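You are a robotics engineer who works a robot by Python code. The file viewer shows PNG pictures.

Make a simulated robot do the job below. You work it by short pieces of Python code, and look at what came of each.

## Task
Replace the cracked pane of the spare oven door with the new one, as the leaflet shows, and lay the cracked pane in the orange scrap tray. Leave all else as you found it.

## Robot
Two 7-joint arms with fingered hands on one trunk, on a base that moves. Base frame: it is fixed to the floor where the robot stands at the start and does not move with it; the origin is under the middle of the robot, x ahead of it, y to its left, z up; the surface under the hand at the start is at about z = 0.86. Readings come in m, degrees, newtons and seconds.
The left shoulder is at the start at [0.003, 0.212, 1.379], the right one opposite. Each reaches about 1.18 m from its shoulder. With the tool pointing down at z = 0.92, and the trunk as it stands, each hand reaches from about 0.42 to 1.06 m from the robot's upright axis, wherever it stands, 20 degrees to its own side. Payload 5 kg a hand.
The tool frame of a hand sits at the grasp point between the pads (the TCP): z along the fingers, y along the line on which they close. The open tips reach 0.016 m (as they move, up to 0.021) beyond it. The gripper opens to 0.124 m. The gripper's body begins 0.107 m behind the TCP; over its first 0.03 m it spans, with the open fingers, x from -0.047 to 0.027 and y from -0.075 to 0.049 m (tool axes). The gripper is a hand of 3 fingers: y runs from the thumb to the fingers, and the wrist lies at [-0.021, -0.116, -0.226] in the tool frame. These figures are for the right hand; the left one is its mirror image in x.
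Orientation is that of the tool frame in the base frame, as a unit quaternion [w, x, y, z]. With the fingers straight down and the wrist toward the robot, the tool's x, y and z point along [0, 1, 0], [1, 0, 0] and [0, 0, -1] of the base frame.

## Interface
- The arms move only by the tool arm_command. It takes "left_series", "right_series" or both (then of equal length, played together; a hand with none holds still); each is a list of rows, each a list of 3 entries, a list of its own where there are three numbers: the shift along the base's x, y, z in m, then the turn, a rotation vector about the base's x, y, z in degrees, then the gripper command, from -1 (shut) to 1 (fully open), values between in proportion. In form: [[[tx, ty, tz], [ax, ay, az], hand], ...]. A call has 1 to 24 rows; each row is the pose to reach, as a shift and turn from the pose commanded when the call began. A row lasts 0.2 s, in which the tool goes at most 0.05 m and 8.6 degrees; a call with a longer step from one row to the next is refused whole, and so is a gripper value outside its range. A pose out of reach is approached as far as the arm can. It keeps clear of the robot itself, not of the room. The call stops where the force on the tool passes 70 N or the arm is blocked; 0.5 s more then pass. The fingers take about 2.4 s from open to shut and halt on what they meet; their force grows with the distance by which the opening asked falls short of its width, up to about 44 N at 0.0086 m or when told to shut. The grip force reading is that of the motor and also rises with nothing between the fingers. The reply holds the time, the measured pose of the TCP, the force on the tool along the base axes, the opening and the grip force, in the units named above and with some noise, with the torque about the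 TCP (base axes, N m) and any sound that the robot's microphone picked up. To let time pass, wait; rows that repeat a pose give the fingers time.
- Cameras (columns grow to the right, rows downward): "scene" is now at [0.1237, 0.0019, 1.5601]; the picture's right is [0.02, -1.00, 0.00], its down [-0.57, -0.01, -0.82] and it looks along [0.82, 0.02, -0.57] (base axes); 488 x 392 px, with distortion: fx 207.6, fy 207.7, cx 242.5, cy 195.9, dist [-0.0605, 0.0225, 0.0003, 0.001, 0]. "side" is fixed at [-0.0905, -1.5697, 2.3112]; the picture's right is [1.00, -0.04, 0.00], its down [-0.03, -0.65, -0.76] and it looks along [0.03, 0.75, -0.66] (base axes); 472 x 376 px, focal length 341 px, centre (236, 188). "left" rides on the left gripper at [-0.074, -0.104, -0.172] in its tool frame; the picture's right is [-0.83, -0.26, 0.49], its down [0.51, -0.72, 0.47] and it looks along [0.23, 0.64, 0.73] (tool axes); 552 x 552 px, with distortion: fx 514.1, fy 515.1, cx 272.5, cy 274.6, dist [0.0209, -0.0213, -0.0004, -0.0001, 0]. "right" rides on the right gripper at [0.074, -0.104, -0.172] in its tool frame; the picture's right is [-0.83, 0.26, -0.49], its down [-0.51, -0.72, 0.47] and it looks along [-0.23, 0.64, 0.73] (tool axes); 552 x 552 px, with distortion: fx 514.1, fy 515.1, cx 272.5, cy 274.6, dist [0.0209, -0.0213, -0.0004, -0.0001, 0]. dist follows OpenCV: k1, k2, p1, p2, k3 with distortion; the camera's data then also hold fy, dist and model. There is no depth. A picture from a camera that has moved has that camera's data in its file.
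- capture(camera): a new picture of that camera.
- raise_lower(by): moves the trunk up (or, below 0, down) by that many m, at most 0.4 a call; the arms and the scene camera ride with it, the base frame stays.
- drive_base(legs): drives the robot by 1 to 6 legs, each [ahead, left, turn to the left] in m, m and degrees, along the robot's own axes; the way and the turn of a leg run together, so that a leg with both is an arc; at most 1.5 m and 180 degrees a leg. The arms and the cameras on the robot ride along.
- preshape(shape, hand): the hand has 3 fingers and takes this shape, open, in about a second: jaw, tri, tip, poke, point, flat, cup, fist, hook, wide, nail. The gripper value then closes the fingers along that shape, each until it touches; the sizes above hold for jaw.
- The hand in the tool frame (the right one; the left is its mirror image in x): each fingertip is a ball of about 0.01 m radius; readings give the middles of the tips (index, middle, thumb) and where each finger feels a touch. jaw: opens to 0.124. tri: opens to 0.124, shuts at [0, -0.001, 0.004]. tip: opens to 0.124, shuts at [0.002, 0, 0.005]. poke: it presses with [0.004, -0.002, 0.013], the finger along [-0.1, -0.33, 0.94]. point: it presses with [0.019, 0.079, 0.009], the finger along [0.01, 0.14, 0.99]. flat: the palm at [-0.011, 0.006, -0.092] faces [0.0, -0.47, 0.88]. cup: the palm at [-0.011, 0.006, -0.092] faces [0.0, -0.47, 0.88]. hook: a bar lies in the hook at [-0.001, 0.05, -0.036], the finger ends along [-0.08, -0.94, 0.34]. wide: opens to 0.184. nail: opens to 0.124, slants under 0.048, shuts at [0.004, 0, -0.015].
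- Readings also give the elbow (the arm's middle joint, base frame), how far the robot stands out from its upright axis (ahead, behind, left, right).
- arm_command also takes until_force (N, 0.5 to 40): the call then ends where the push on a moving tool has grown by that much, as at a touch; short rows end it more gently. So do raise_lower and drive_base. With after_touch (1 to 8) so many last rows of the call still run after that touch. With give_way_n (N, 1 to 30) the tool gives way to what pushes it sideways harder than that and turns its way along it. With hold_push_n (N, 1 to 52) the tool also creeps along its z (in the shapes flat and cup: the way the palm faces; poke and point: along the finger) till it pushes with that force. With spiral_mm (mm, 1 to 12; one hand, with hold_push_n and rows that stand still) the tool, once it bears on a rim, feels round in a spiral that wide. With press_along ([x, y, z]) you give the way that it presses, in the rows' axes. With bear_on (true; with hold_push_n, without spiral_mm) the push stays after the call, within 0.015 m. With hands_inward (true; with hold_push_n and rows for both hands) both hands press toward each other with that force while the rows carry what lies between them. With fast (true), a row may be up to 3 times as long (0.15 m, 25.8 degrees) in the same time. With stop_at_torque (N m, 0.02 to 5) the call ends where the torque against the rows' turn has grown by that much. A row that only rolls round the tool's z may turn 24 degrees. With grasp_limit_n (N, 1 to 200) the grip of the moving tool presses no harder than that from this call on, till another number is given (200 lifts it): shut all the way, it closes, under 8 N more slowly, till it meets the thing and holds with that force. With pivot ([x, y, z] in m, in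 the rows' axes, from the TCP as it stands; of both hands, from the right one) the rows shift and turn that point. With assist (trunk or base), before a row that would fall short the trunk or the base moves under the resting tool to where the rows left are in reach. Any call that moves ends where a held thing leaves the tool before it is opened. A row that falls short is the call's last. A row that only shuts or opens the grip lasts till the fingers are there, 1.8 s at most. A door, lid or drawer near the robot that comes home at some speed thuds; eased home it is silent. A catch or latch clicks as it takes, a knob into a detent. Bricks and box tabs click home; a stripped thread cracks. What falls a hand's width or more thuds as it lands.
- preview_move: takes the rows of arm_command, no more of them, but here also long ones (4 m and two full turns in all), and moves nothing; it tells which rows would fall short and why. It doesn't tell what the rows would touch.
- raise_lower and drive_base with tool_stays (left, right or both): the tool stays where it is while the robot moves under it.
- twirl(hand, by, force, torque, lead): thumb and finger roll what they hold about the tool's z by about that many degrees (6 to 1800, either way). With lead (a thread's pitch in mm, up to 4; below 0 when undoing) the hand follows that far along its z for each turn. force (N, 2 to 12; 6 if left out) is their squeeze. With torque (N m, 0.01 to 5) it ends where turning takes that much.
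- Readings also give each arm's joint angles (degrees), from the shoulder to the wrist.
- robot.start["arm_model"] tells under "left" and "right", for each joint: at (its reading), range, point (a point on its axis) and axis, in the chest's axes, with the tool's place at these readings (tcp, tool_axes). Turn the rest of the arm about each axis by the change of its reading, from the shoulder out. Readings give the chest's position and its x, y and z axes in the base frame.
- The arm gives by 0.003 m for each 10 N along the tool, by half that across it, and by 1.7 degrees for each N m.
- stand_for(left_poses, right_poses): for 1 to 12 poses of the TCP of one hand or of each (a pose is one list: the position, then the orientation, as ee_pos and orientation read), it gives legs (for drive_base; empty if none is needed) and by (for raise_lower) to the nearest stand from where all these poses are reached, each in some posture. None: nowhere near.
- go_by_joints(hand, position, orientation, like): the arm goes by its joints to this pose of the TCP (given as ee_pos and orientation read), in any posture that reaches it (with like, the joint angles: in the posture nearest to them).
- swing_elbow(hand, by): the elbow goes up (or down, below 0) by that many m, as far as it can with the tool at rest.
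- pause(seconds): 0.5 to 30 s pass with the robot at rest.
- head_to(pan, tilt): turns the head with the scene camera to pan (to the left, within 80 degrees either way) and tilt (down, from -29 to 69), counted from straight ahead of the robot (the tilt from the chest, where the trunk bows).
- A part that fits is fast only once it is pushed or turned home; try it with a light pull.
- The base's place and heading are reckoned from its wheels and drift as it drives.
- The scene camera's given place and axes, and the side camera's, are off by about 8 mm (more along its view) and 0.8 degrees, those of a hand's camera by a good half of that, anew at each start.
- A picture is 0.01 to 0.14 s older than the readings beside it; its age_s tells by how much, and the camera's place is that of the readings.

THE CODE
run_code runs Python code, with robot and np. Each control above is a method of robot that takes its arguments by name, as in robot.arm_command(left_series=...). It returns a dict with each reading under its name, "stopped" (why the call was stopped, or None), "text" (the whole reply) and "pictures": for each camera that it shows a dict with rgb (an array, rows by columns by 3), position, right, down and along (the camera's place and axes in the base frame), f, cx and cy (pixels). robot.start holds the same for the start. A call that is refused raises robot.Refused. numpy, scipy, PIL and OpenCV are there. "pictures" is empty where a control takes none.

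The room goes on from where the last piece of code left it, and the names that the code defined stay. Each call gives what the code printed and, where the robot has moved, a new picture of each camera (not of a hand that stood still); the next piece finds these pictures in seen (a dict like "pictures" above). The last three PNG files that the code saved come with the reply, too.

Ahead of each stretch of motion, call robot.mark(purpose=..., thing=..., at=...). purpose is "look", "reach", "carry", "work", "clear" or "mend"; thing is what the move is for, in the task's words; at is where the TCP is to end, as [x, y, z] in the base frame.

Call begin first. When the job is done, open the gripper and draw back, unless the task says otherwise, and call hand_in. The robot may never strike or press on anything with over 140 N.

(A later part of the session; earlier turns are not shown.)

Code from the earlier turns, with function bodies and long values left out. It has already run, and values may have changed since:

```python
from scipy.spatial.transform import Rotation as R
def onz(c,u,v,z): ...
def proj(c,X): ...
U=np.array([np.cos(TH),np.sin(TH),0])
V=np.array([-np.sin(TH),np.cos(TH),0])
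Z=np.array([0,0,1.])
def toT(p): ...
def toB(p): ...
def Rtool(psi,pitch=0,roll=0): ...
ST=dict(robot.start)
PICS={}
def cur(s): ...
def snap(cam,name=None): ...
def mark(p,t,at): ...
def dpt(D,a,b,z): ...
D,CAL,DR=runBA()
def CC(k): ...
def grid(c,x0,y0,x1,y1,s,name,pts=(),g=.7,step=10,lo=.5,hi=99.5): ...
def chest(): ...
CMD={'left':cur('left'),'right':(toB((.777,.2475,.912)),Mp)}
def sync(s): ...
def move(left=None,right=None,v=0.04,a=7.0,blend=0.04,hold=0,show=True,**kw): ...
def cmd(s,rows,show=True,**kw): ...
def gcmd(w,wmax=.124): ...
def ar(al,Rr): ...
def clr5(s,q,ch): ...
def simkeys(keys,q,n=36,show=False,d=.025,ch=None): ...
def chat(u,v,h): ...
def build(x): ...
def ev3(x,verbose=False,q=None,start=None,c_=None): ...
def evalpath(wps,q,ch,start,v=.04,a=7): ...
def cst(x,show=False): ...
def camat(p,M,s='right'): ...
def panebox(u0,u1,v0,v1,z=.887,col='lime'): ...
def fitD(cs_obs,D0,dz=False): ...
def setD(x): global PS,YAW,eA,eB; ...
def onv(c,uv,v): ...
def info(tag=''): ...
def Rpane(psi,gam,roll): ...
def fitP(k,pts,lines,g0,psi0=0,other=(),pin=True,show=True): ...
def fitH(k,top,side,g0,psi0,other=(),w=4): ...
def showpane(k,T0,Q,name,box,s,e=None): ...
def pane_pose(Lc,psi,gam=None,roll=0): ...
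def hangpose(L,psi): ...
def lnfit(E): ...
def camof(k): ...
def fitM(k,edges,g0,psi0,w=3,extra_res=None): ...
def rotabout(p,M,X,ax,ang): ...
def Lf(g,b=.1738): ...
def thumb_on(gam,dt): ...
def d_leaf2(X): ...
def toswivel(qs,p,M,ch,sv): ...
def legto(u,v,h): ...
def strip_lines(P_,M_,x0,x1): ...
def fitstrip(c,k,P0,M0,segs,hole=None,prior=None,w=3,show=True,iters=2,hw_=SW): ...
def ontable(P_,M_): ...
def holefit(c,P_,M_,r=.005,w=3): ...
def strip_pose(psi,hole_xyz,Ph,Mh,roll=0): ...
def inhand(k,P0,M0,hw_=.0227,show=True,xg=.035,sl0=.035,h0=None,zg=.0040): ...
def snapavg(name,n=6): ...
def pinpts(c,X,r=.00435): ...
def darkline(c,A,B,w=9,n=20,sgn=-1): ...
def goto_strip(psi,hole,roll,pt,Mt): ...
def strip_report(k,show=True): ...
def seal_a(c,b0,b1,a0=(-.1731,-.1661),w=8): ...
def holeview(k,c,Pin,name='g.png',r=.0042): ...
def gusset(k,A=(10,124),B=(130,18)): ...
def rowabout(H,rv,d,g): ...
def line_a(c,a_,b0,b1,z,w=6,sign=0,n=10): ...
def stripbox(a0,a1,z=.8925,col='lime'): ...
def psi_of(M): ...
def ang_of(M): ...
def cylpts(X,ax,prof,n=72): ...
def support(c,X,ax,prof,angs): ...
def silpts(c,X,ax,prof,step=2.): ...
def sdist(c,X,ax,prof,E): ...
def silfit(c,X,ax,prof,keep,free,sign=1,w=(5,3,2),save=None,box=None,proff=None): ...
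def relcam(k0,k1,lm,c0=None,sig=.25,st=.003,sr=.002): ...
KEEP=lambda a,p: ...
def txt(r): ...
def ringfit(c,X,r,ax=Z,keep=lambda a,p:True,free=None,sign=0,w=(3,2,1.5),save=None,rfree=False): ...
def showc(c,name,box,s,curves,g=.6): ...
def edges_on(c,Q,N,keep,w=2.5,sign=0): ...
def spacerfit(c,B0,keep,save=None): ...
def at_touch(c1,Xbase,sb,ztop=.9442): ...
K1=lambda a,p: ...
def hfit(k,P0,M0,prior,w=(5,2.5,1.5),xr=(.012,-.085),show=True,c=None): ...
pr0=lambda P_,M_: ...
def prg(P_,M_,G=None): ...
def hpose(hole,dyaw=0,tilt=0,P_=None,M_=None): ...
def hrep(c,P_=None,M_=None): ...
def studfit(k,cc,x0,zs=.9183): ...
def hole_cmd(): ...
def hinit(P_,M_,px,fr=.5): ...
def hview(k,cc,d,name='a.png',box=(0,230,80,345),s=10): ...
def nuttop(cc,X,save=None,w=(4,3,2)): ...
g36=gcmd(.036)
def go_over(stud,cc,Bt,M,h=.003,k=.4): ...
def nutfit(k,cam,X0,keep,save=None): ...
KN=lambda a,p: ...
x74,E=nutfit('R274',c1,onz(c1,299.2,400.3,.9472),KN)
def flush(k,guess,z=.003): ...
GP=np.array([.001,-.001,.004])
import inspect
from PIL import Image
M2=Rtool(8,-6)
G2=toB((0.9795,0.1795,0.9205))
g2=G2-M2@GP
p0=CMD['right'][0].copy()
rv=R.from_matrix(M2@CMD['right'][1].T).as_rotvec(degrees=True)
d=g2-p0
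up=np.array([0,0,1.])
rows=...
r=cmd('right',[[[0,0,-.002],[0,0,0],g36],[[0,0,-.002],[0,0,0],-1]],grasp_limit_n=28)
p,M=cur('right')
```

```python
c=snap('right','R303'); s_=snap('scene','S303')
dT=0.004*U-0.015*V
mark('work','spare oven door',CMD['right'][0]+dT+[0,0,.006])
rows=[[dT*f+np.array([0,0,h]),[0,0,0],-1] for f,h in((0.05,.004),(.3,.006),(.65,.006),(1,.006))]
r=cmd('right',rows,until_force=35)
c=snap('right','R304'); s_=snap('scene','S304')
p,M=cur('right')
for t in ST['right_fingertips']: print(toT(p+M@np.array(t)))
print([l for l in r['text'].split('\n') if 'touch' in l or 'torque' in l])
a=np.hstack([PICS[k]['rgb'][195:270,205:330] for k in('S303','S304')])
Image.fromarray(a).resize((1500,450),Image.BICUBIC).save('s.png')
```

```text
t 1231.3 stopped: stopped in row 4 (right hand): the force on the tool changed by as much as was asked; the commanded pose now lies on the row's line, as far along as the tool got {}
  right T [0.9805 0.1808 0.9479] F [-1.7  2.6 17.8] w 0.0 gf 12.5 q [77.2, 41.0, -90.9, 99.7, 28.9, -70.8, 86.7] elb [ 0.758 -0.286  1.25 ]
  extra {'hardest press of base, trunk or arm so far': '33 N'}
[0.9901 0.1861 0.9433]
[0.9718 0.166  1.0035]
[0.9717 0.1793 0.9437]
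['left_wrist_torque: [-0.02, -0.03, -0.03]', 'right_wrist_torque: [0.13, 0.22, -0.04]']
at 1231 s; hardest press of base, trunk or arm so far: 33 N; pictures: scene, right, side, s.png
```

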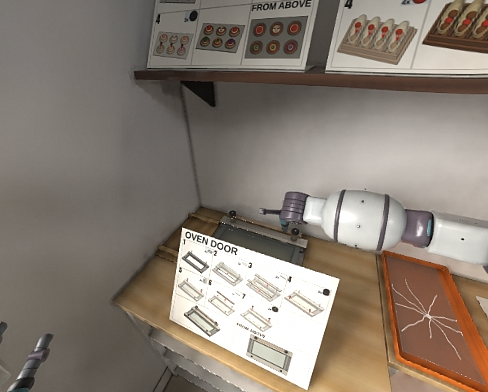

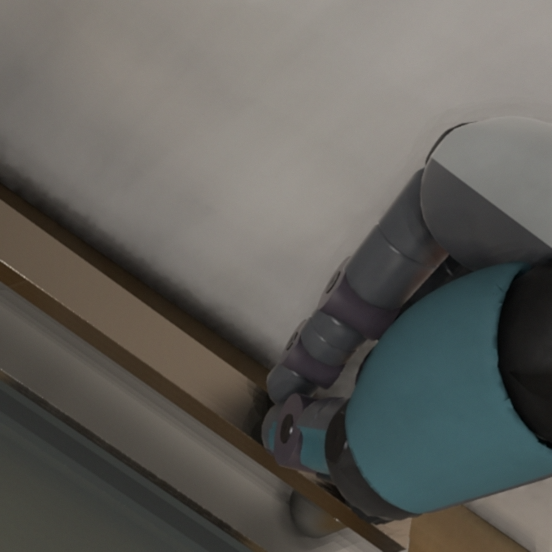

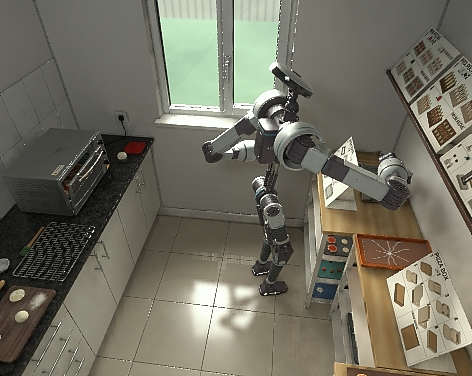

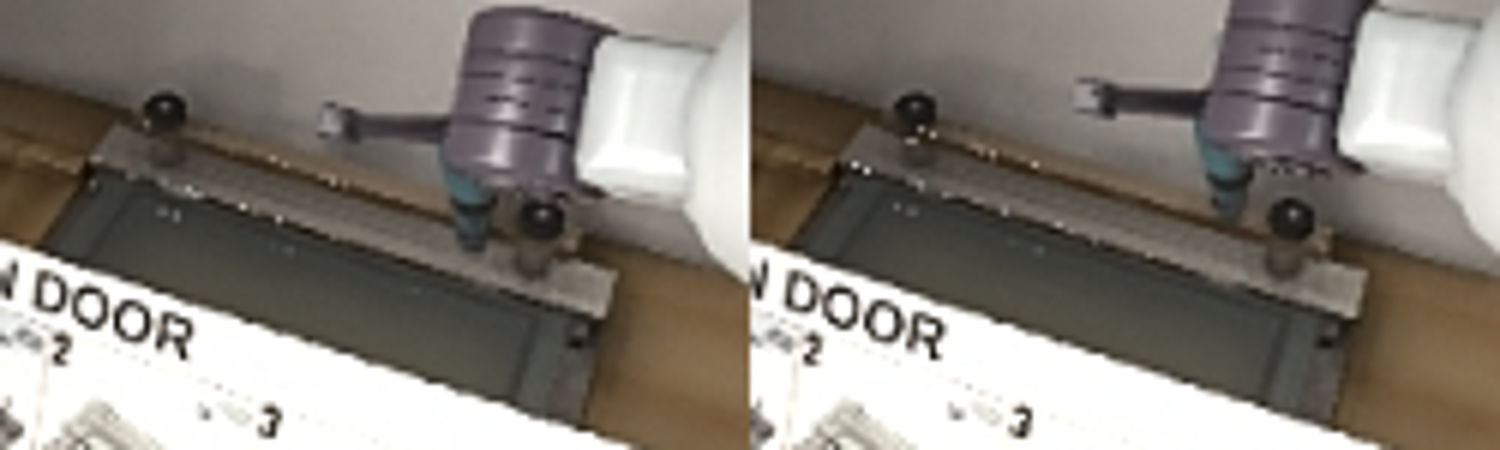

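```python
q=np.array(ST['right_joint angles']);ch=chest()
print(toT(CMD['right'][0]),toT(cur('right')[0]))
IT=np.array([0.002,0.009,0.005])
for psi in(8,0,-10,-20):
  for pit in(-15,-22,-30):
    Mx=Rtool(psi,pit)
    a0=dpt(D,-.034,-.07,.918);a1=a0+0.046*U-0.032*V
    pU=a0-Mx@IT+[0,0,.035];p0=a0-Mx@IT;p1=a1-Mx@IT
    print(psi,pit,evalpath([(cur('right')[0]+[0,0,.01],M2,-1),(pU,Mx,-1),(p0,Mx,-1),(p1,Mx,-1)],q,ch,cur('right')))
```

```text
[0.9805 0.1808 0.9479] [0.9805 0.1808 0.9479]
8 -15 (5, {'leaf': (0.018, 'fore'), 'rear': (0.027, 'finger')}, 38, [75, 41, -94, 101, 15, -71, 94], 90)
8 -22 (6, {'leaf': (0.0, 'fore'), 'rear': (0.029, 'finger')}, 36, [73, 41, -96, 103, 6, -73, 99], 91)
8 -30 (7, {'leaf': (-0.01, 'fore'), 'rear': (0.029, 'finger')}, 33, [71, 41, -98, 103, -5, -76, 104], 91)
0 -15 (6, {'leaf': (0.017, 'fore'), 'rear': (0.029, 'finger')}, 29, [74, 39, -93, 100, 16, -79, 99], 89)
0 -22 (6, {'leaf': (-0.005, 'fore'), 'rear': (0.03, 'finger')}, 27, [73, 38, -95, 101, 7, -81, 103], 89)
0 -30 (7, {'leaf': (-0.025, 'fore'), 'rear': (0.029, 'finger')}, 24, [72, 37, -98, 101, -3, -84, 107], 90)
-10 -15 (7, {'leaf': (0.015, 'fore'), 'rear': (0.028, 'finger')}, 21, [74, 35, -93, 97, 18, -88, 104], 87)
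-10 -22 (7, {'leaf': (-0.003, 'fore'), 'rear': (0.029, 'finger')}, 18, [73, 34, -95, 98, 10, -91, 107], 88)
-10 -30 (8, {'leaf': (-0.021, 'fore'), 'rear': (0.029, 'finger')}, 15, [72, 33, -97, 98, 1, -94, 110], 89)
-20 -15 (8, {'leaf': (0.017, 'fore'), 'rear': (0.028, 'finger')}, 14, [74, 31, -91, 94, 20, -96, 110], 85)
-20 -22 (8, {'leaf': (0.002, 'fore'), 'rear': (0.029, 'finger')}, 10, [73, 30, -94, 94, 13, -99, 112], 86)
-20 -30 (9, {'leaf': (-0.015, 'fore'), 'rear': (0.028, 'finger')}, 7, [72, 28, -96, 93, 5, -102, 114], 87)
at 1231 s; hardest press of base, trunk or arm so far: 33 N; pictures: none, as the robot has not moved
```

```python
for psi in(8,16,24):
  for pit in(-14,-20):
   for roll in(-8,0,8):
    Mx=Rtool(psi,pit,roll);My=Rtool(psi,pit-8,roll)
    a0=dpt(D,-.036,-.062,.919);a1=a0+0.048*U-0.028*V
    pU=a0-Mx@IT+[0,0,.03];p0=a0-Mx@IT;p1=a1-My@IT
    print(psi,pit,roll,evalpath([(cur('right')[0]+[0,0,.008],M2,-1),(pU,Mx,-1),(p0,Mx,-1),(p1,My,-1)],q,ch,cur('right')))
```

```text
8 -14 -8 (5, {'leaf': (0.018, 'fore'), 'rear': (0.031, 'finger')}, 30, [76, 36, -98, 100, 8, -81, 96], 91)
8 -14 0 (5, {'leaf': (0.021, 'fore'), 'rear': (0.031, 'finger')}, 37, [73, 40, -95, 102, 6, -73, 99], 90)
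8 -14 8 (5, {'leaf': (0.018, 'fore'), 'rear': (0.031, 'finger')}, 38, [70, 43, -92, 103, 3, -65, 102], 89)
8 -20 -8 (6, {'leaf': (0.002, 'fore'), 'rear': (0.03, 'finger')}, 28, [74, 36, -100, 100, 1, -83, 99], 92)
8 -20 0 (6, {'leaf': (0.006, 'fore'), 'rear': (0.03, 'finger')}, 36, [72, 40, -97, 102, -2, -75, 103], 90)
8 -20 8 (6, {'leaf': (0.006, 'fore'), 'rear': (0.03, 'finger')}, 36, [69, 43, -94, 103, -6, -67, 106], 89)
16 -14 -8 (6, {'leaf': (0.023, 'fore'), 'rear': (0.029, 'finger')}, 37, [75, 39, -98, 101, 6, -73, 92], 92)
16 -14 0 (5, {'leaf': (0.024, 'fore'), 'rear': (0.031, 'finger')}, 39, [73, 43, -95, 103, 5, -65, 94], 91)
16 -14 8 (6, {'leaf': (0.031, 'fore'), 'rear': (0.029, 'finger')}, 37, [69, 46, -91, 103, 3, -56, 97], 89)
16 -20 -8 (6, {'leaf': (0.006, 'fore'), 'rear': (0.03, 'finger')}, 36, [74, 39, -99, 102, -2, -75, 96], 92)
16 -20 0 (6, {'leaf': (0.009, 'fore'), 'rear': (0.03, 'finger')}, 37, [71, 43, -96, 103, -4, -66, 99], 91)
16 -20 8 (6, {'leaf': (0.015, 'fore'), 'rear': (0.03, 'finger')}, 36, [68, 46, -92, 103, -7, -57, 103], 90)
24 -14 -8 (6, {'leaf': (0.025, 'fore'), 'rear': (0.029, 'finger')}, 39, [75, 42, -97, 102, 5, -64, 87], 92)
24 -14 0 (6, {'leaf': (0.032, 'fore'), 'rear': (0.029, 'finger')}, 38, [72, 46, -94, 103, 4, -55, 89], 91)
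24 -14 8 (7, {'leaf': (0.043, 'fore'), 'rear': (0.027, 'finger')}, 38, [69, 48, -90, 102, 4, -46, 91], 90)
24 -20 -8 (7, {'leaf': (0.011, 'fore'), 'rear': (0.029, 'finger')}, 37, [73, 43, -98, 103, -5, -65, 93], 93)
24 -20 0 (7, {'leaf': (0.02, 'fore'), 'rear': (0.029, 'finger')}, 36, [70, 46, -94, 103, -6, -56, 95], 91)
24 -20 8 (7, {'leaf': (0.028, 'fore'), 'rear': (0.029, 'finger')}, 36, [66, 48, -90, 102, -7, -46, 98], 90)
at 1231 s; hardest press of base, trunk or arm so far: 33 N; pictures: none, as the robot has not moved
```

```python
Mx=Rtool(20,-17,2);My=Rtool(20,-25,2)
a0=dpt(D,-.037,-.062,.919);p0=a0-Mx@IT;pU=p0+[0,0,.022]
pc=cur('right')[0]
print(evalpath([(pc+[0,0,.008],M2,-1),(pU+[0,0,.008],Mx,-1),(p0,Mx,-1)],q,ch,cur('right')))
CMD['right']=(pc-[0,0,.009],cur('right')[1])
mark('mend','spare oven door',pU)
r=move(right=[(pc+[0,0,.008],M2,-1),(pU+[0,0,.012],Mx,-1),(pU,Mx,-1)],v=.02,a=5,blend=.012,grasp_limit_n=15)
print(toT(pU),toT(cur('right')[0]),ang_of(cur('right')[1]))
c=snap('right','R305')
```

```text
(5, {'leaf': (0.019, 'fore'), 'rear': (0.029, 'finger')}, 37, [73, 42, -94, 106, 10, -64, 91], 89)
t 1233.7 stopped: None {}
  right T [0.9369 0.2083 0.9381] F [-0.5  0.3 -0.6] w 0.0 gf 14.8 q [73.6, 43.1, -93.2, 107.9, 11.6, -64.9, 89.7] elb [ 0.745 -0.307  1.227]
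  extra {'hardest press of base, trunk or arm so far': '33 N'}
[0.9349 0.2104 0.9431] [0.9369 0.2083 0.9381] (np.float64(20.0), array([-17.1,   1.9,   0. ]))
at 1234 s; hardest press of base, trunk or arm so far: 33 N; pictures: scene, right, side
```

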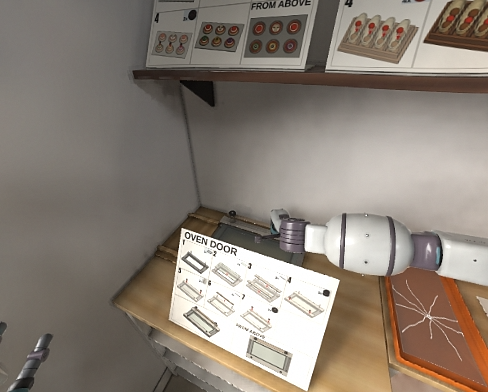

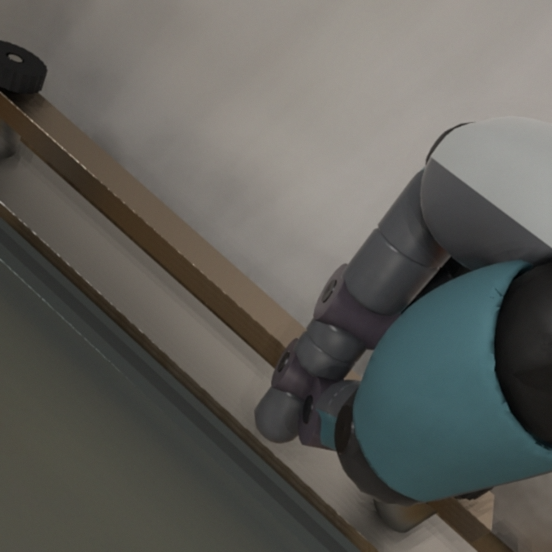

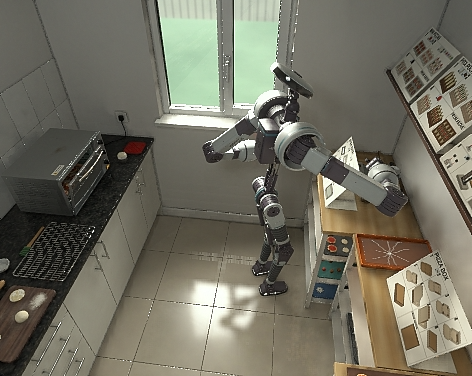

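```python
print(ST['right_fingertips']);p,M=cur('right')
for t in ST['right_fingertips']: print(toT(p+M@np.array(t)))
c=CC('R305');pts=[]
def L(a,z,col):
    for x in proj(c,np.linspace(dpt(D,a,-.165,z),dpt(D,a,.165,z),60)): pts.append((x[0],x[1],col))
L(-.011,.9312,'red');L(.011,.9312,'red');L(-.011,.9192,'yellow')
for t in ST['right_fingertips']:
    x=proj(c,p+M@np.array(t))[0];pts.append((x[0],x[1],'cyan'))
for b in(-.14,.14):
    for x in proj(c,np.linspace(dpt(D,0,b,.8923),dpt(D,0,b,.9442),6)): pts.append((x[0],x[1],'lime'))
grid(PICS['R305'],0,0,552,552,2,'r.png',pts,g=.7,step=20)
grid(PICS['R305'],230,230,450,500,5,'r2.png',pts,g=.7,step=20)
```

```text
[[0.0067, -0.0078, 0.0006], [-0.0134, -0.0027, -0.0685], [-0.0071, 0.004, -0.0017]]
[0.9277 0.2122 0.9354]
[0.921  0.186  1.0023]
[0.9425 0.2028 0.9407]
at 1234 s; hardest press of base, trunk or arm so far: 33 N; pictures: r.png, r2.png
```

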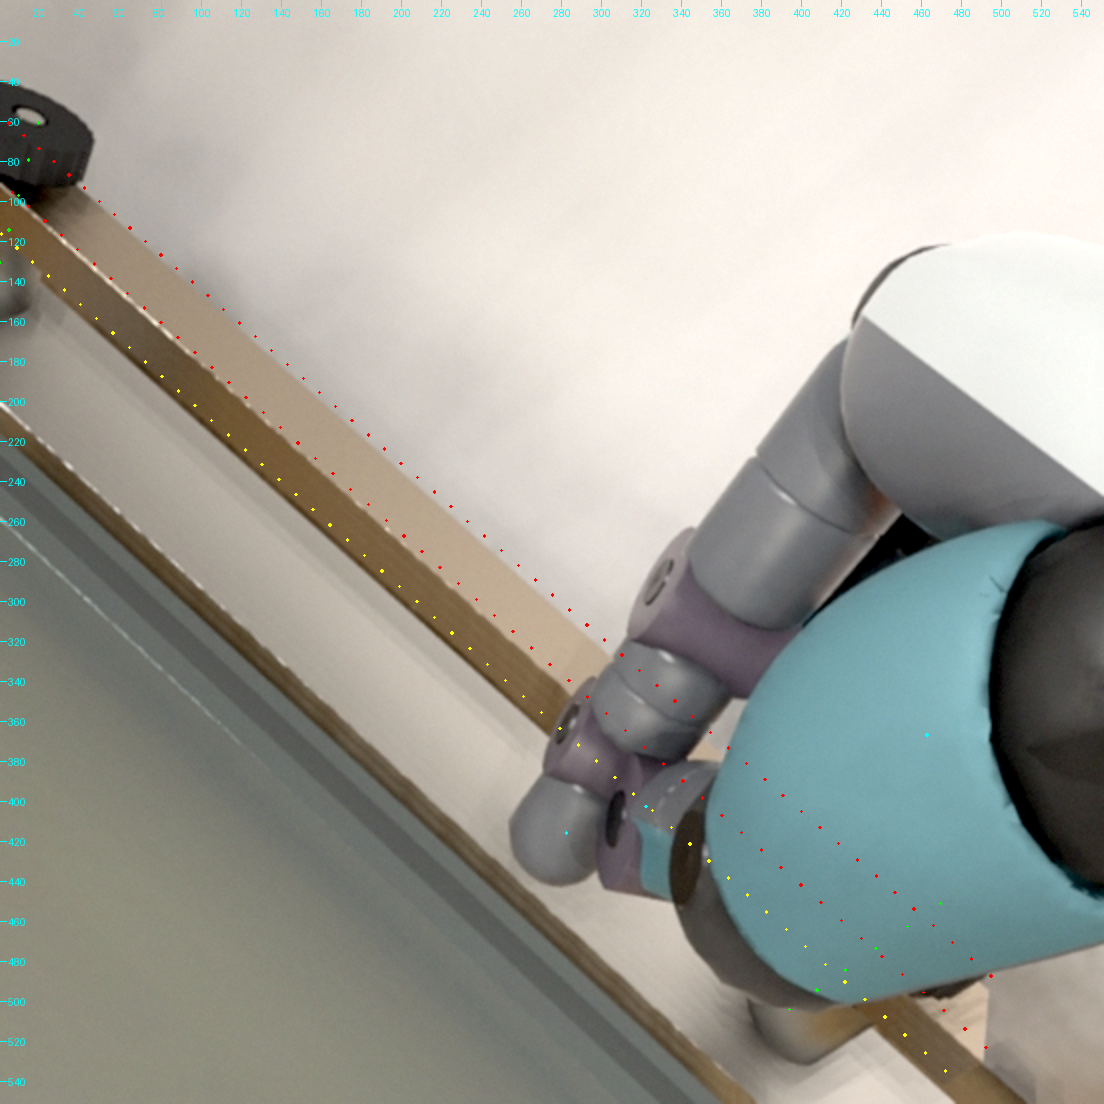

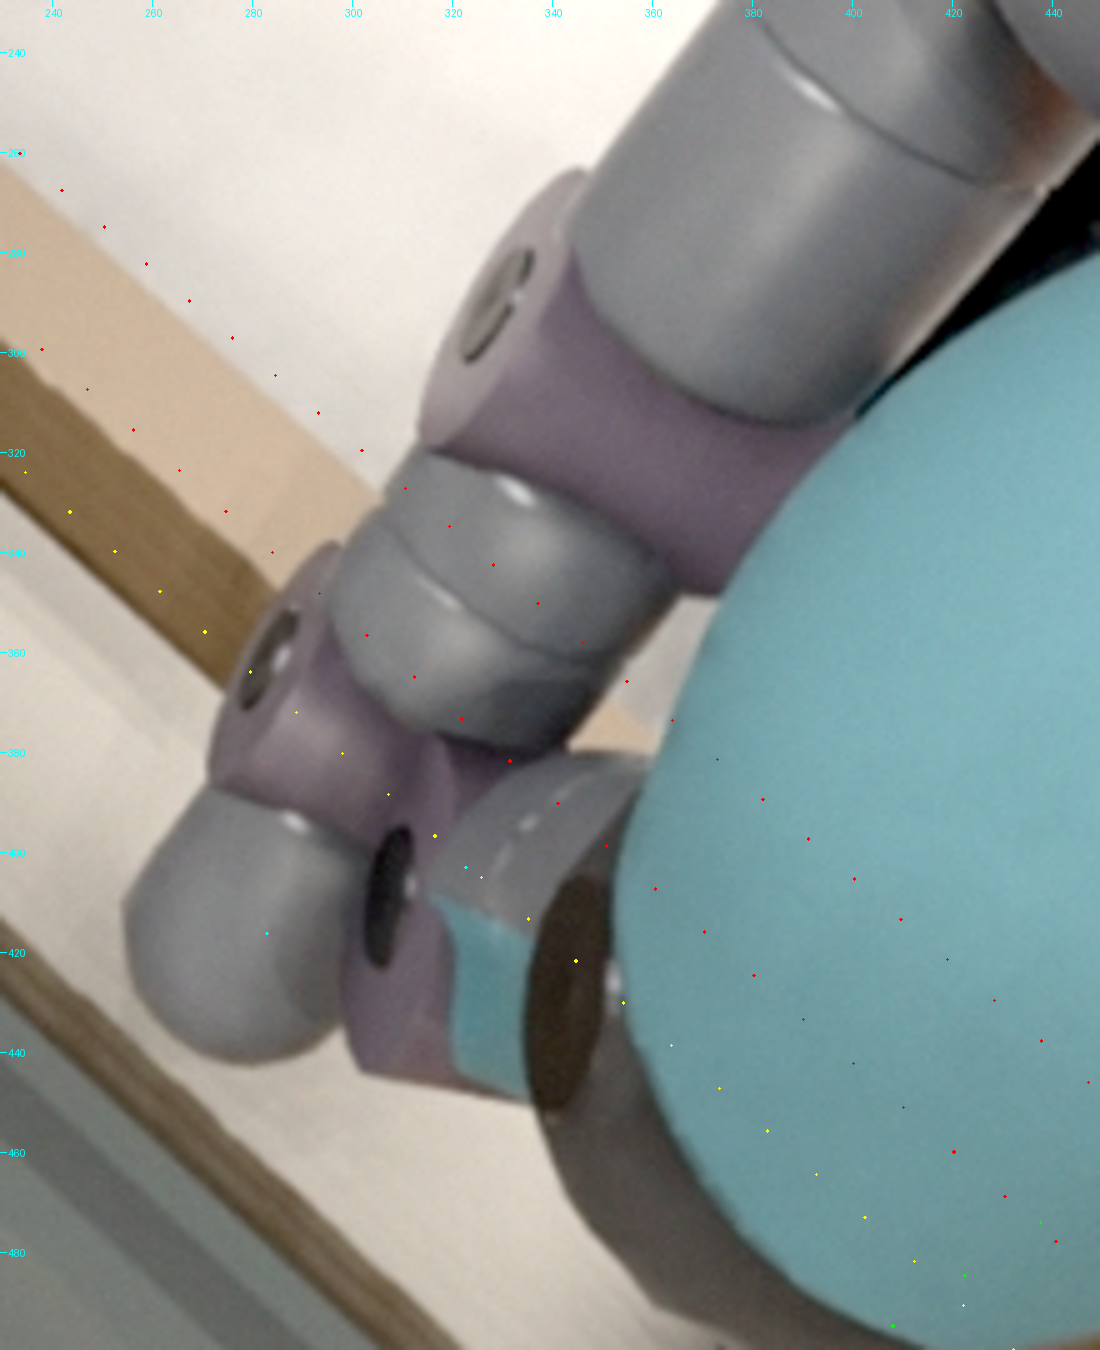

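```python
sync('right')
g3=gcmd(.003);IT=np.array([0.002,0.0105,0.005])
a0=dpt(D,-.035,-.062,.918);p0=a0-Mx@IT
a1=a0+0.005*U
Mh=Rtool(20,-21,2)
a2=a1+0.024*U-0.015*V;p2=a2-Mh@IT
mark('work','spare oven door',p2)
r=move(right=[(p0+[0,0,.006],Mx,g3),(p0,Mx,g3)],v=.008,a=5,blend=.002,show=False)
print(ST['right_fingertips'],ST['right_force'],toT(cur('right')[0]),toT(p0))
if abs(ST['right_force'][2])<4 and ST['right_fingertips'][0][1]>.006:
    r=move(right=[(a1-Mx@IT,Mx,g3),(p2,Mh,g3)],v=.005,a=3,blend=.002,until_force=38)
    p,M=cur('right')
    print(toT(p2),ST['right_fingertips'])
    for t in ST['right_fingertips']: print(toT(p+M@np.array(t)))
c=snap('right','R306'); s_=snap('scene','S306')
a=np.hstack([PICS[k]['rgb'][195:270,205:330] for k in('S303','S306')])
Image.fromarray(a).resize((1500,450),Image.BICUBIC).save('s.png')
```

```text
[[0.0054, -0.0023, 0.0], [-0.0134, -0.0046, -0.0567], [-0.0082, -0.0009, -0.0002]] [0.5, -0.1, -0.1] [0.9361 0.2116 0.923 ] [0.9356 0.2099 0.9196]
at 1236 s; hardest press of base, trunk or arm so far: 33 N; pictures: scene, right, side, s.png
```

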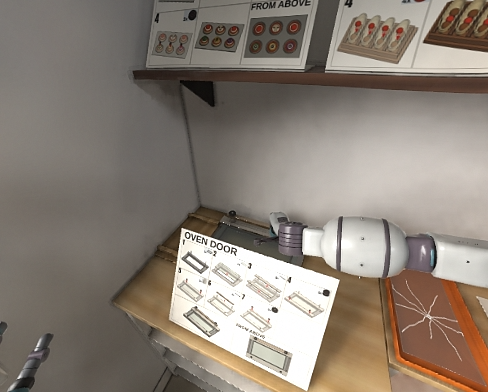

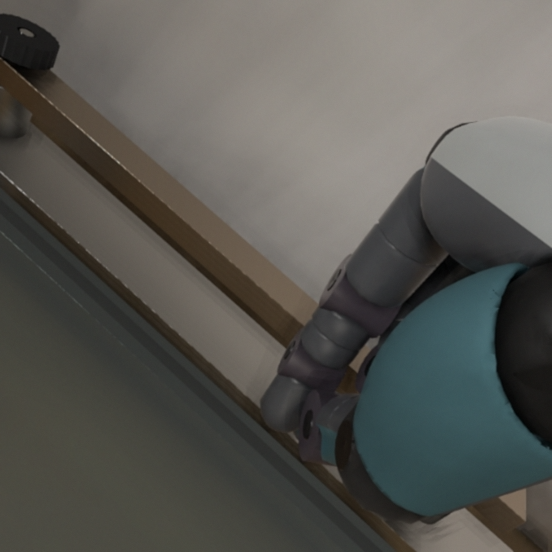

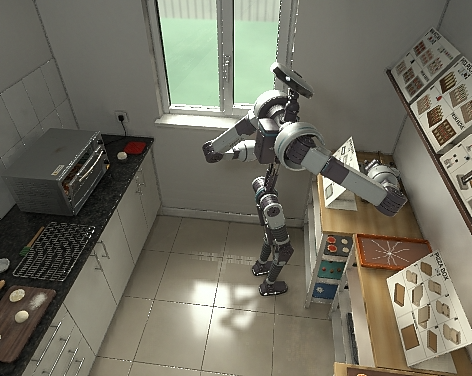

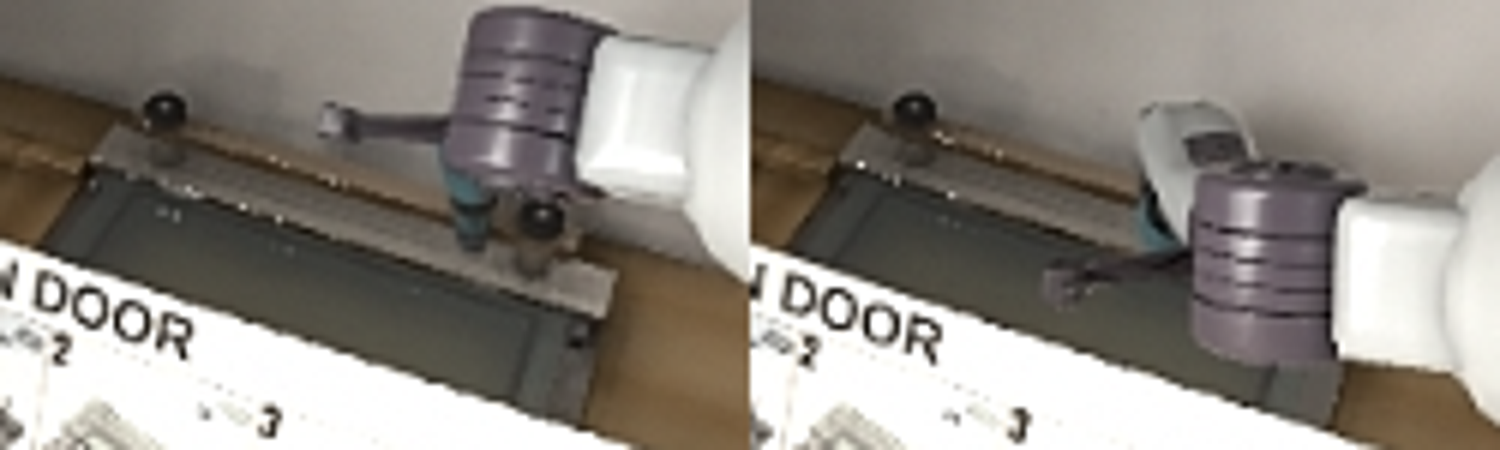

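```python
r=cmd('right',[[[0,0,-.001],[0,0,0],gcmd(.014)]]*2,show=False)
print(ST['right_fingertips'],ST['right_force'],toT(cur('right')[0]),toT(p0))
if abs(ST['right_force'][2])<6 and ST['right_fingertips'][0][1]>.008:
    g3=gcmd(.004)
    r=move(right=[(a1-Mx@IT-[0,0,.002],Mx,g3),(p2-[0,0,.002],Mh,g3)],v=.005,a=3,blend=.002,until_force=38)
    p,M=cur('right')
    print(toT(p2),ST['right_fingertips'])
    for t in ST['right_fingertips']: print(toT(p+M@np.array(t)))
c=snap('right','R307'); s_=snap('scene','S307')
a=np.hstack([PICS[k]['rgb'][195:270,205:330] for k in('S303','S307')])
Image.fromarray(a).resize((1500,450),Image.BICUBIC).save('s.png')
```

```text
[[0.003, 0.0175, 0.0056], [-0.0134, -0.0046, -0.0567], [-0.001, -0.0167, 0.0026]] [0.9, 0.1, 1.0] [0.9345 0.2112 0.9227] [0.9356 0.2099 0.9196]
t 1238.7 stopped: None {}
  right T [0.9581 0.1979 0.9236] F [-11.9   2.2   6.5] w 0.0041 gf 0.1 q [71.3, 44.0, -93.3, 105.1, 4.8, -60.7, 92.4] elb [ 0.739 -0.314  1.216]
  extra {'hardest press of base, trunk or arm so far': '33 N'}
[0.9645 0.1949 0.9188] [[0.0034, 0.0049, 0.0027], [-0.0132, -0.0042, -0.0557], [0.0005, -0.0147, 0.0034]]
[0.962  0.2031 0.923 ]
[0.9412 0.1752 0.9735]
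[0.9461 0.1941 0.9152]
at 1239 s; hardest press of base, trunk or arm so far: 33 N; pictures: scene, right, side, s.png
```

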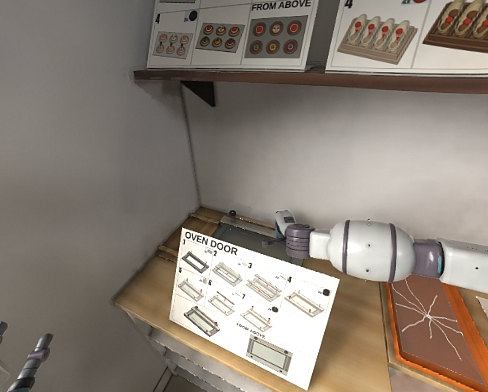

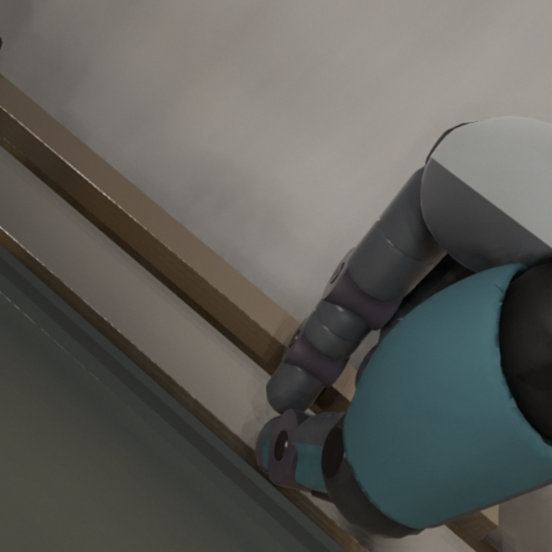

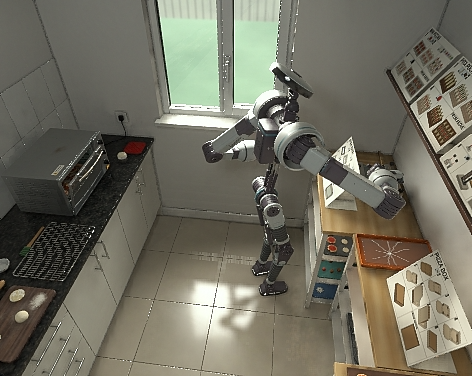

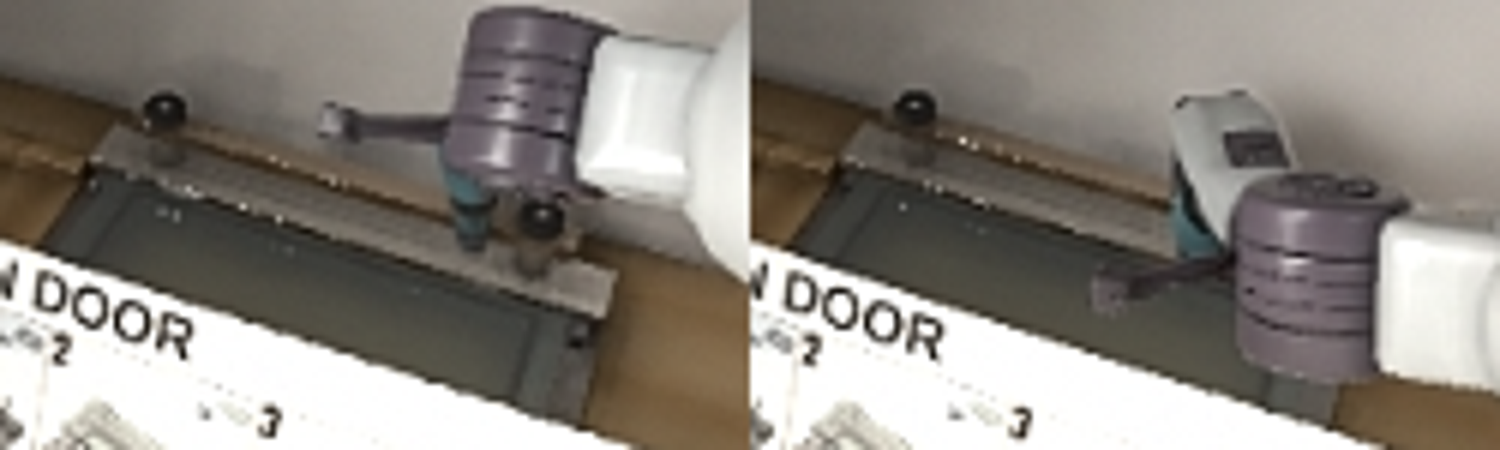

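```python
def ovh(k,Dx,name,s=2):
    c=CC(k);pts=[]
    def L(a,z,col):
        for x in proj(c,np.linspace(dpt(Dx,a,-.165,z),dpt(Dx,a,.165,z),60)): pts.append((x[0],x[1],col))
    L(-.011,.9312,'red');L(.011,.9312,'red');L(-.011,.9192,'yellow')
    for b in(-.14,.14):
        for x in proj(c,np.linspace(dpt(Dx,0,b,.8923),dpt(Dx,0,b,.9442),6)): pts.append((x[0],x[1],'lime'))
    grid(PICS[k],0,0,552,552,s,name,pts,g=.7,step=20)
ovh('R306',D,'r0.png');ovh('R307',D,'r1.png')
```

```text
at 1239 s; hardest press of base, trunk or arm so far: 33 N; pictures: r0.png, r1.png
```

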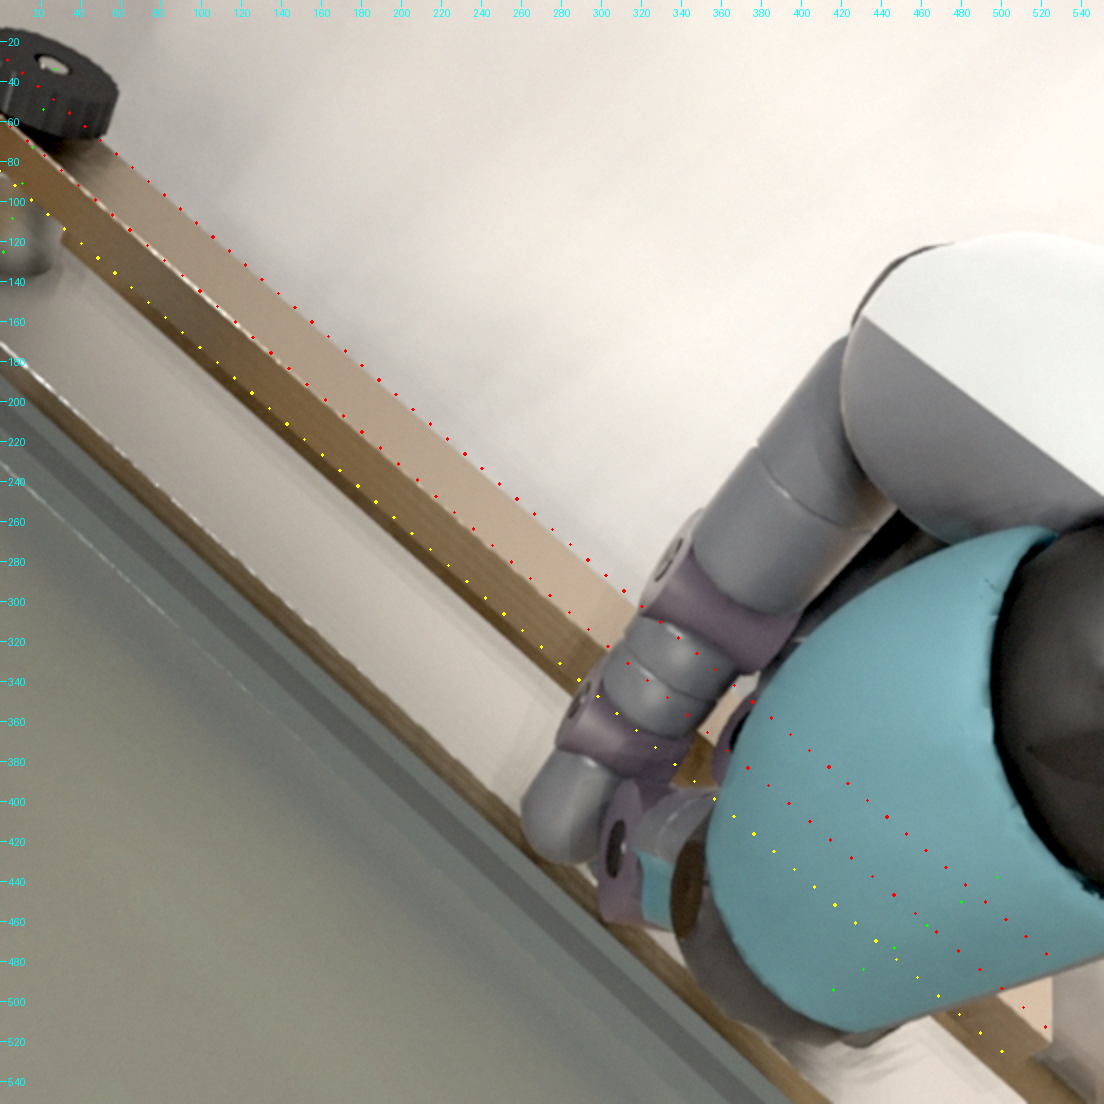

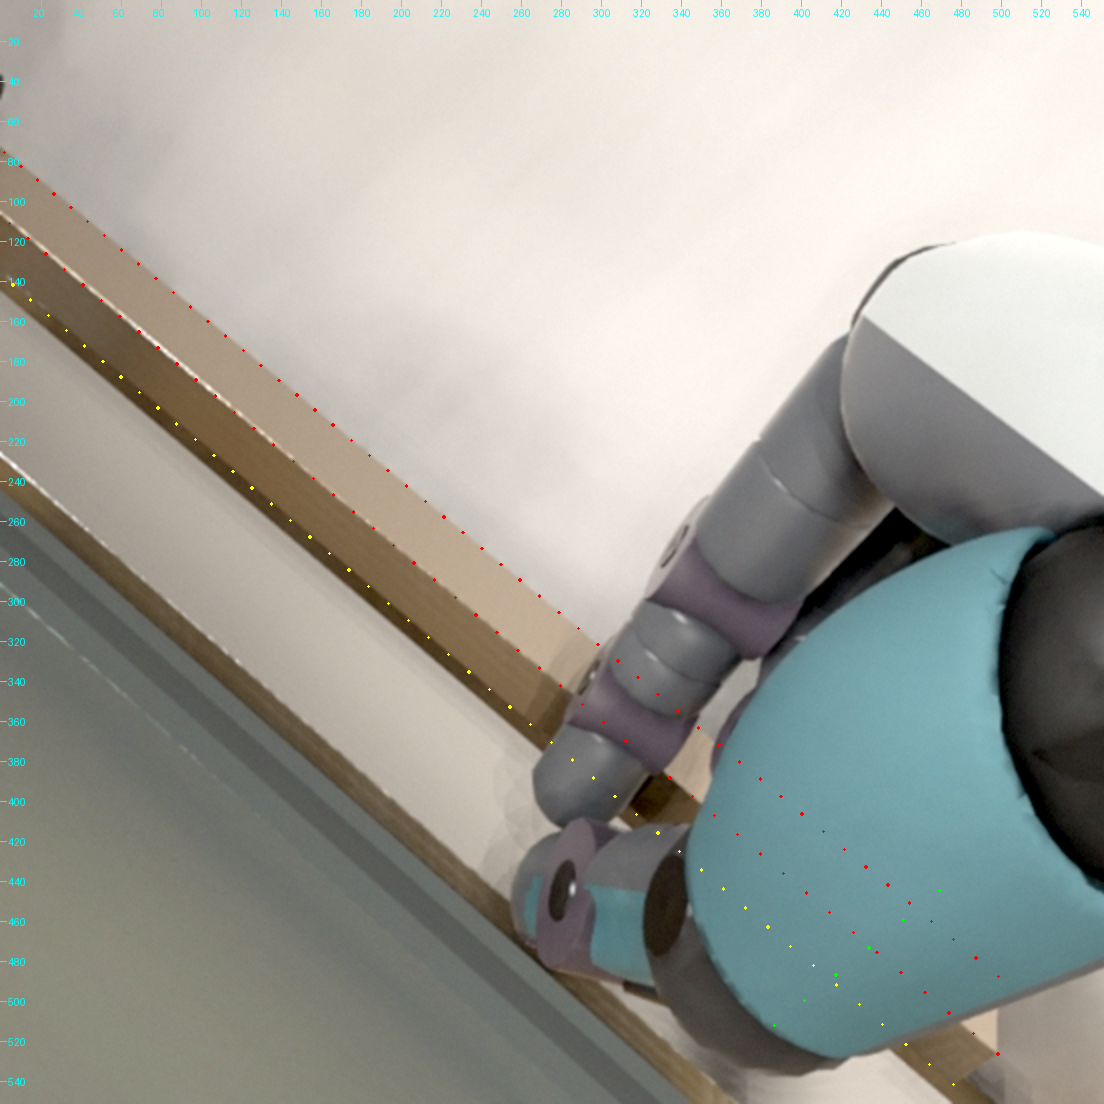

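```python
pc=CMD['right'][0].copy()
Mh2=Rtool(20,-25,2)
a3=pc+Mh@IT+0.024*U-0.020*V-0.001*Z;p3=a3-Mh2@IT
print(evalpath([(p3,Mh2,g3),(p3+0.02*U-0.012*V,Rtool(20,-28,2),g3)],np.array(ST['right_joint angles']),chest(),CMD['right']))
mark('work','spare oven door',p3)
r=move(right=[(p3,Mh2,g3)],v=.005,a=3,until_force=28)
p,M=cur('right')
print(toT(p3),ST['right_fingertips'],ST['right_wrist_torque'])
for t in ST['right_fingertips']: print(toT(p+M@np.array(t)))
c=snap('right','R308'); s_=snap('scene','S308')
a=np.hstack([PICS[k]['rgb'][195:270,205:330] for k in('S303','S308')])
Image.fromarray(a).resize((1500,450),Image.BICUBIC).save('s.png')
ovh('R308',D,'r1.png')
```

```text
(3, {'leaf': (0.038, 'fore'), 'rear': (0.008, 'finger')}, 41, [69, 47, -93, 101, -6, -55, 97], 91)
t 1240.8 stopped: None {}
  right T [0.9822 0.1796 0.9226] F [-12.9   2.7   4.8] w 0.0039 gf 0.0 q [70.1, 45.8, -93.2, 103.6, -0.6, -57.6, 94.6] elb [ 0.729 -0.329  1.218]
  extra {'right_touch': [[-0.0002, 0.0131, 0.0023], None, None], 'hardest press of base, trunk or arm so far': '33 N'}
[0.9885 0.1748 0.915 ] [[0.004, 0.0035, 0.0033], [-0.0132, -0.0042, -0.0557], [0.0002, -0.0161, 0.0038]] [0.05, 0.03, 0.08]
[0.985  0.185  0.9212]
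[0.9623 0.156  0.971 ]
[0.9699 0.1754 0.9124]
at 1241 s; hardest press of base, trunk or arm so far: 33 N; pictures: scene, right, side, s.png, r1.png
```

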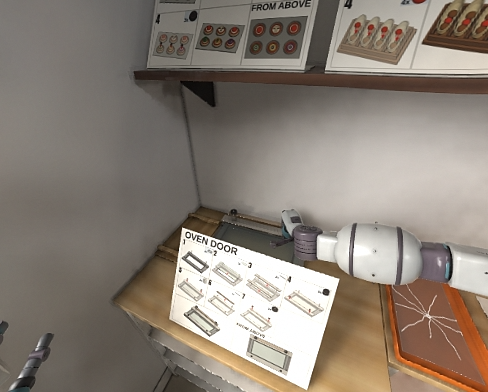

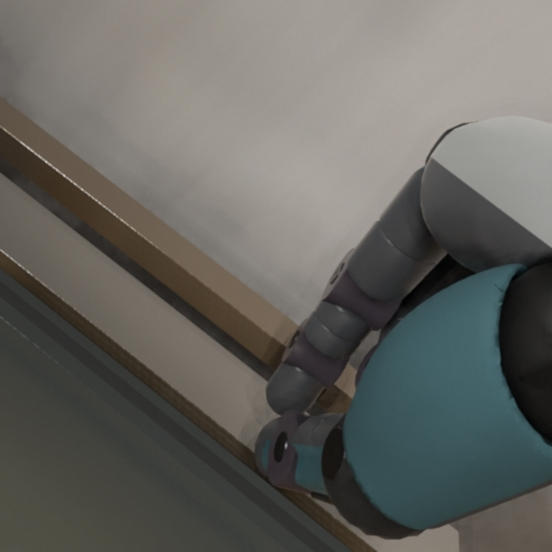

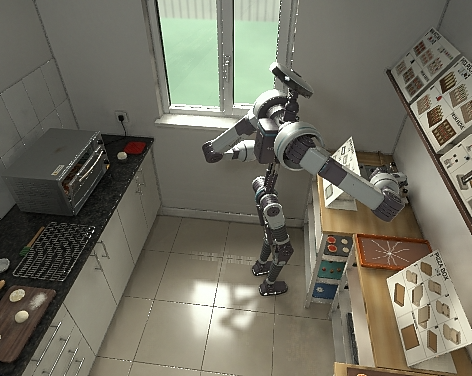

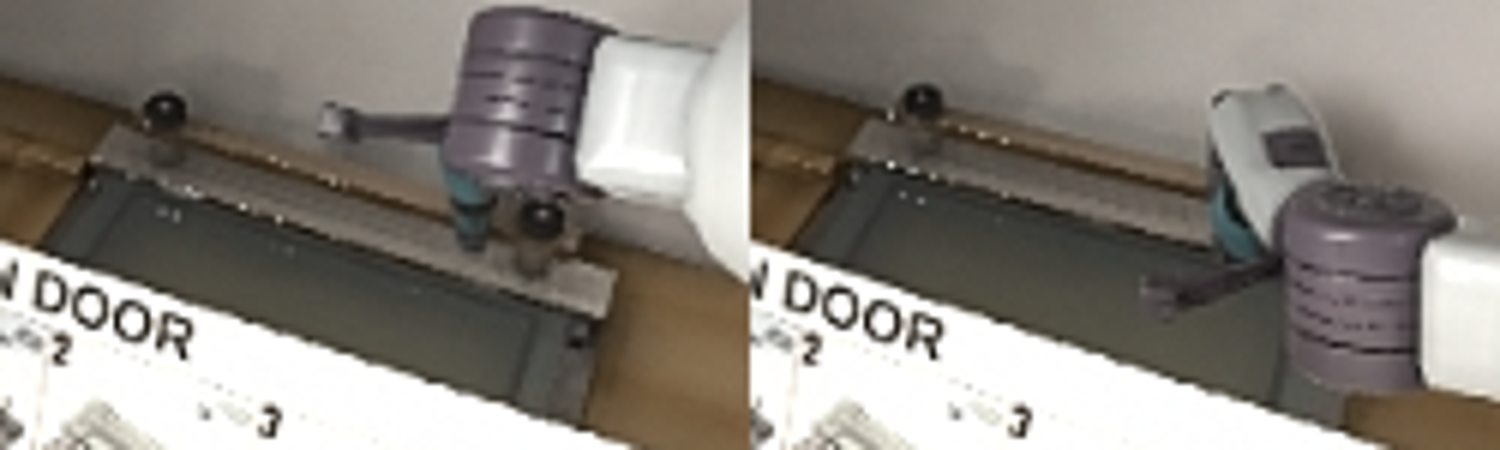

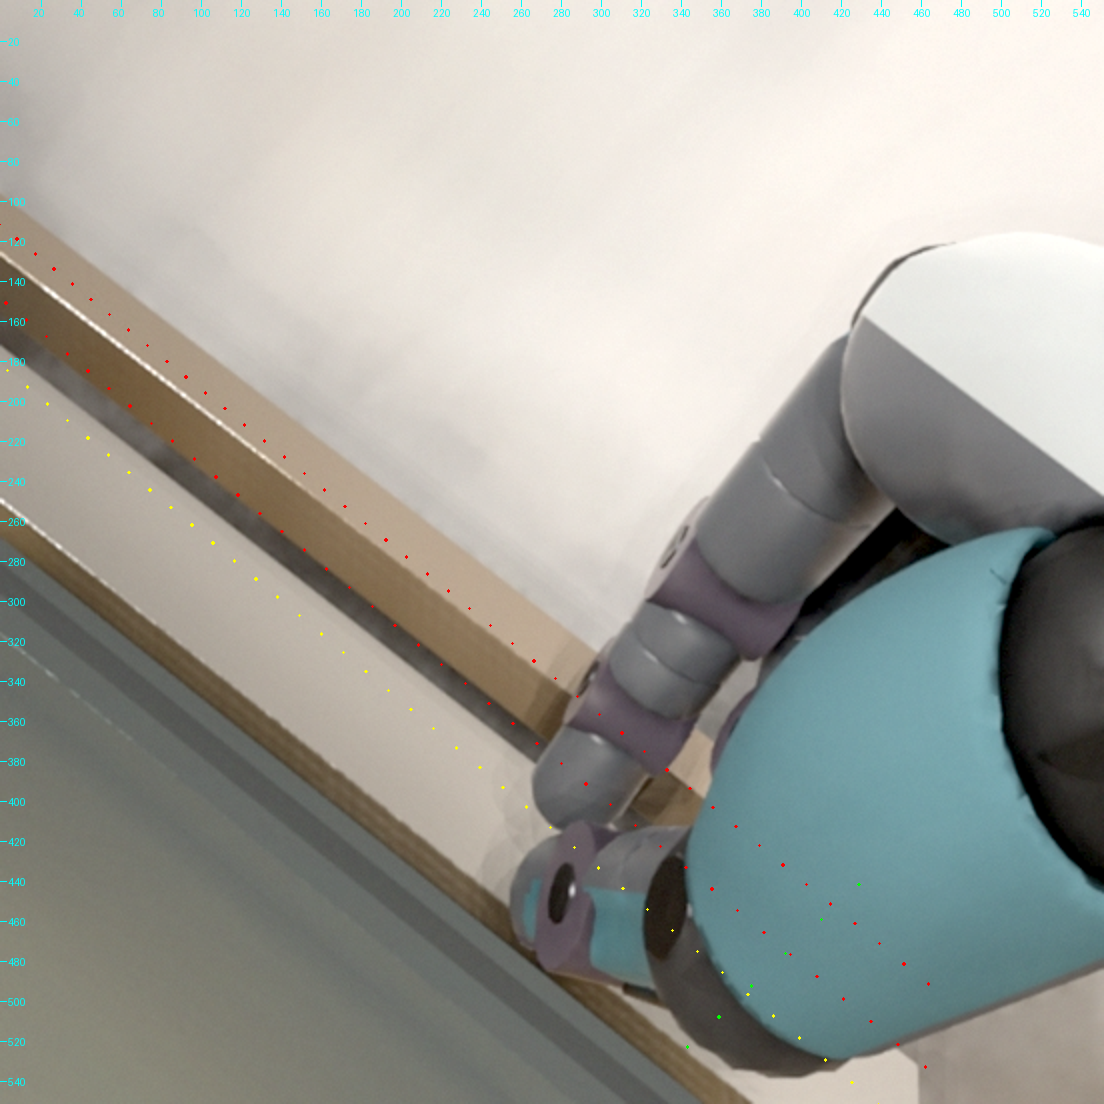

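```python
c=CC('R308')
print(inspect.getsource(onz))
E=np.array([toT(np.ravel(onz(c,np.array(x,float),.9312))) for x in((0,126.5),(60,172),(130,224),(270,331))]);print(E)
grid(PICS['R308'],380,460,552,552,7,'r1.png',g=.7,step=10)
grid(PICS['R306'],420,460,552,552,7,'r0.png',g=.7,step=10)
a=np.hstack([PICS[k]['rgb'][200:235,212:252] for k in('S303','S308')])
Image.fromarray(a).resize((1600,700),Image.BICUBIC).save('s.png')
```

```text
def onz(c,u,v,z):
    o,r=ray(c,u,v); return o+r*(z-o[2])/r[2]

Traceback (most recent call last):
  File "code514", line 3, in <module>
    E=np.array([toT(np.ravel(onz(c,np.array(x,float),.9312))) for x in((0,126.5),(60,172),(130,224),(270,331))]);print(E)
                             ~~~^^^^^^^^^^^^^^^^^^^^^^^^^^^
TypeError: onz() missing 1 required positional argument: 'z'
at 1241 s; hardest press of base, trunk or arm so far: 33 N; pictures: none, as the robot has not moved
```

```python
E=np.array([toT(onz(c,*x,.9312)) for x in((0,126.5),(60,172),(130,224),(270,331))]);print(E)
c6=CC('R306');print(np.array([toT(onz(c6,*x,.9312)) for x in((0,57),(60,108),(120,160),(285,305))]))
grid(PICS['R308'],380,460,552,552,7,'r1.png',g=.7,step=10)
grid(PICS['R306'],420,460,552,552,7,'r0.png',g=.7,step=10)
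a=np.hstack([PICS[k]['rgb'][200:235,212:252] for k in('S303','S308')])
Image.fromarray(a).resize((1600,700),Image.BICUBIC).save('s.png')
```

```text
[[0.9843 0.3473 0.9312]
 [0.9862 0.3149 0.9312]
 [0.989  0.2784 0.9312]
 [0.9927 0.2062 0.9312]]
[[0.9733 0.4192 0.9312]
 [0.9735 0.3803 0.9312]
 [0.9731 0.3419 0.9312]
 [0.9708 0.2413 0.9312]]
at 1241 s; hardest press of base, trunk or arm so far: 33 N; pictures: r1.png, r0.png, s.png
```

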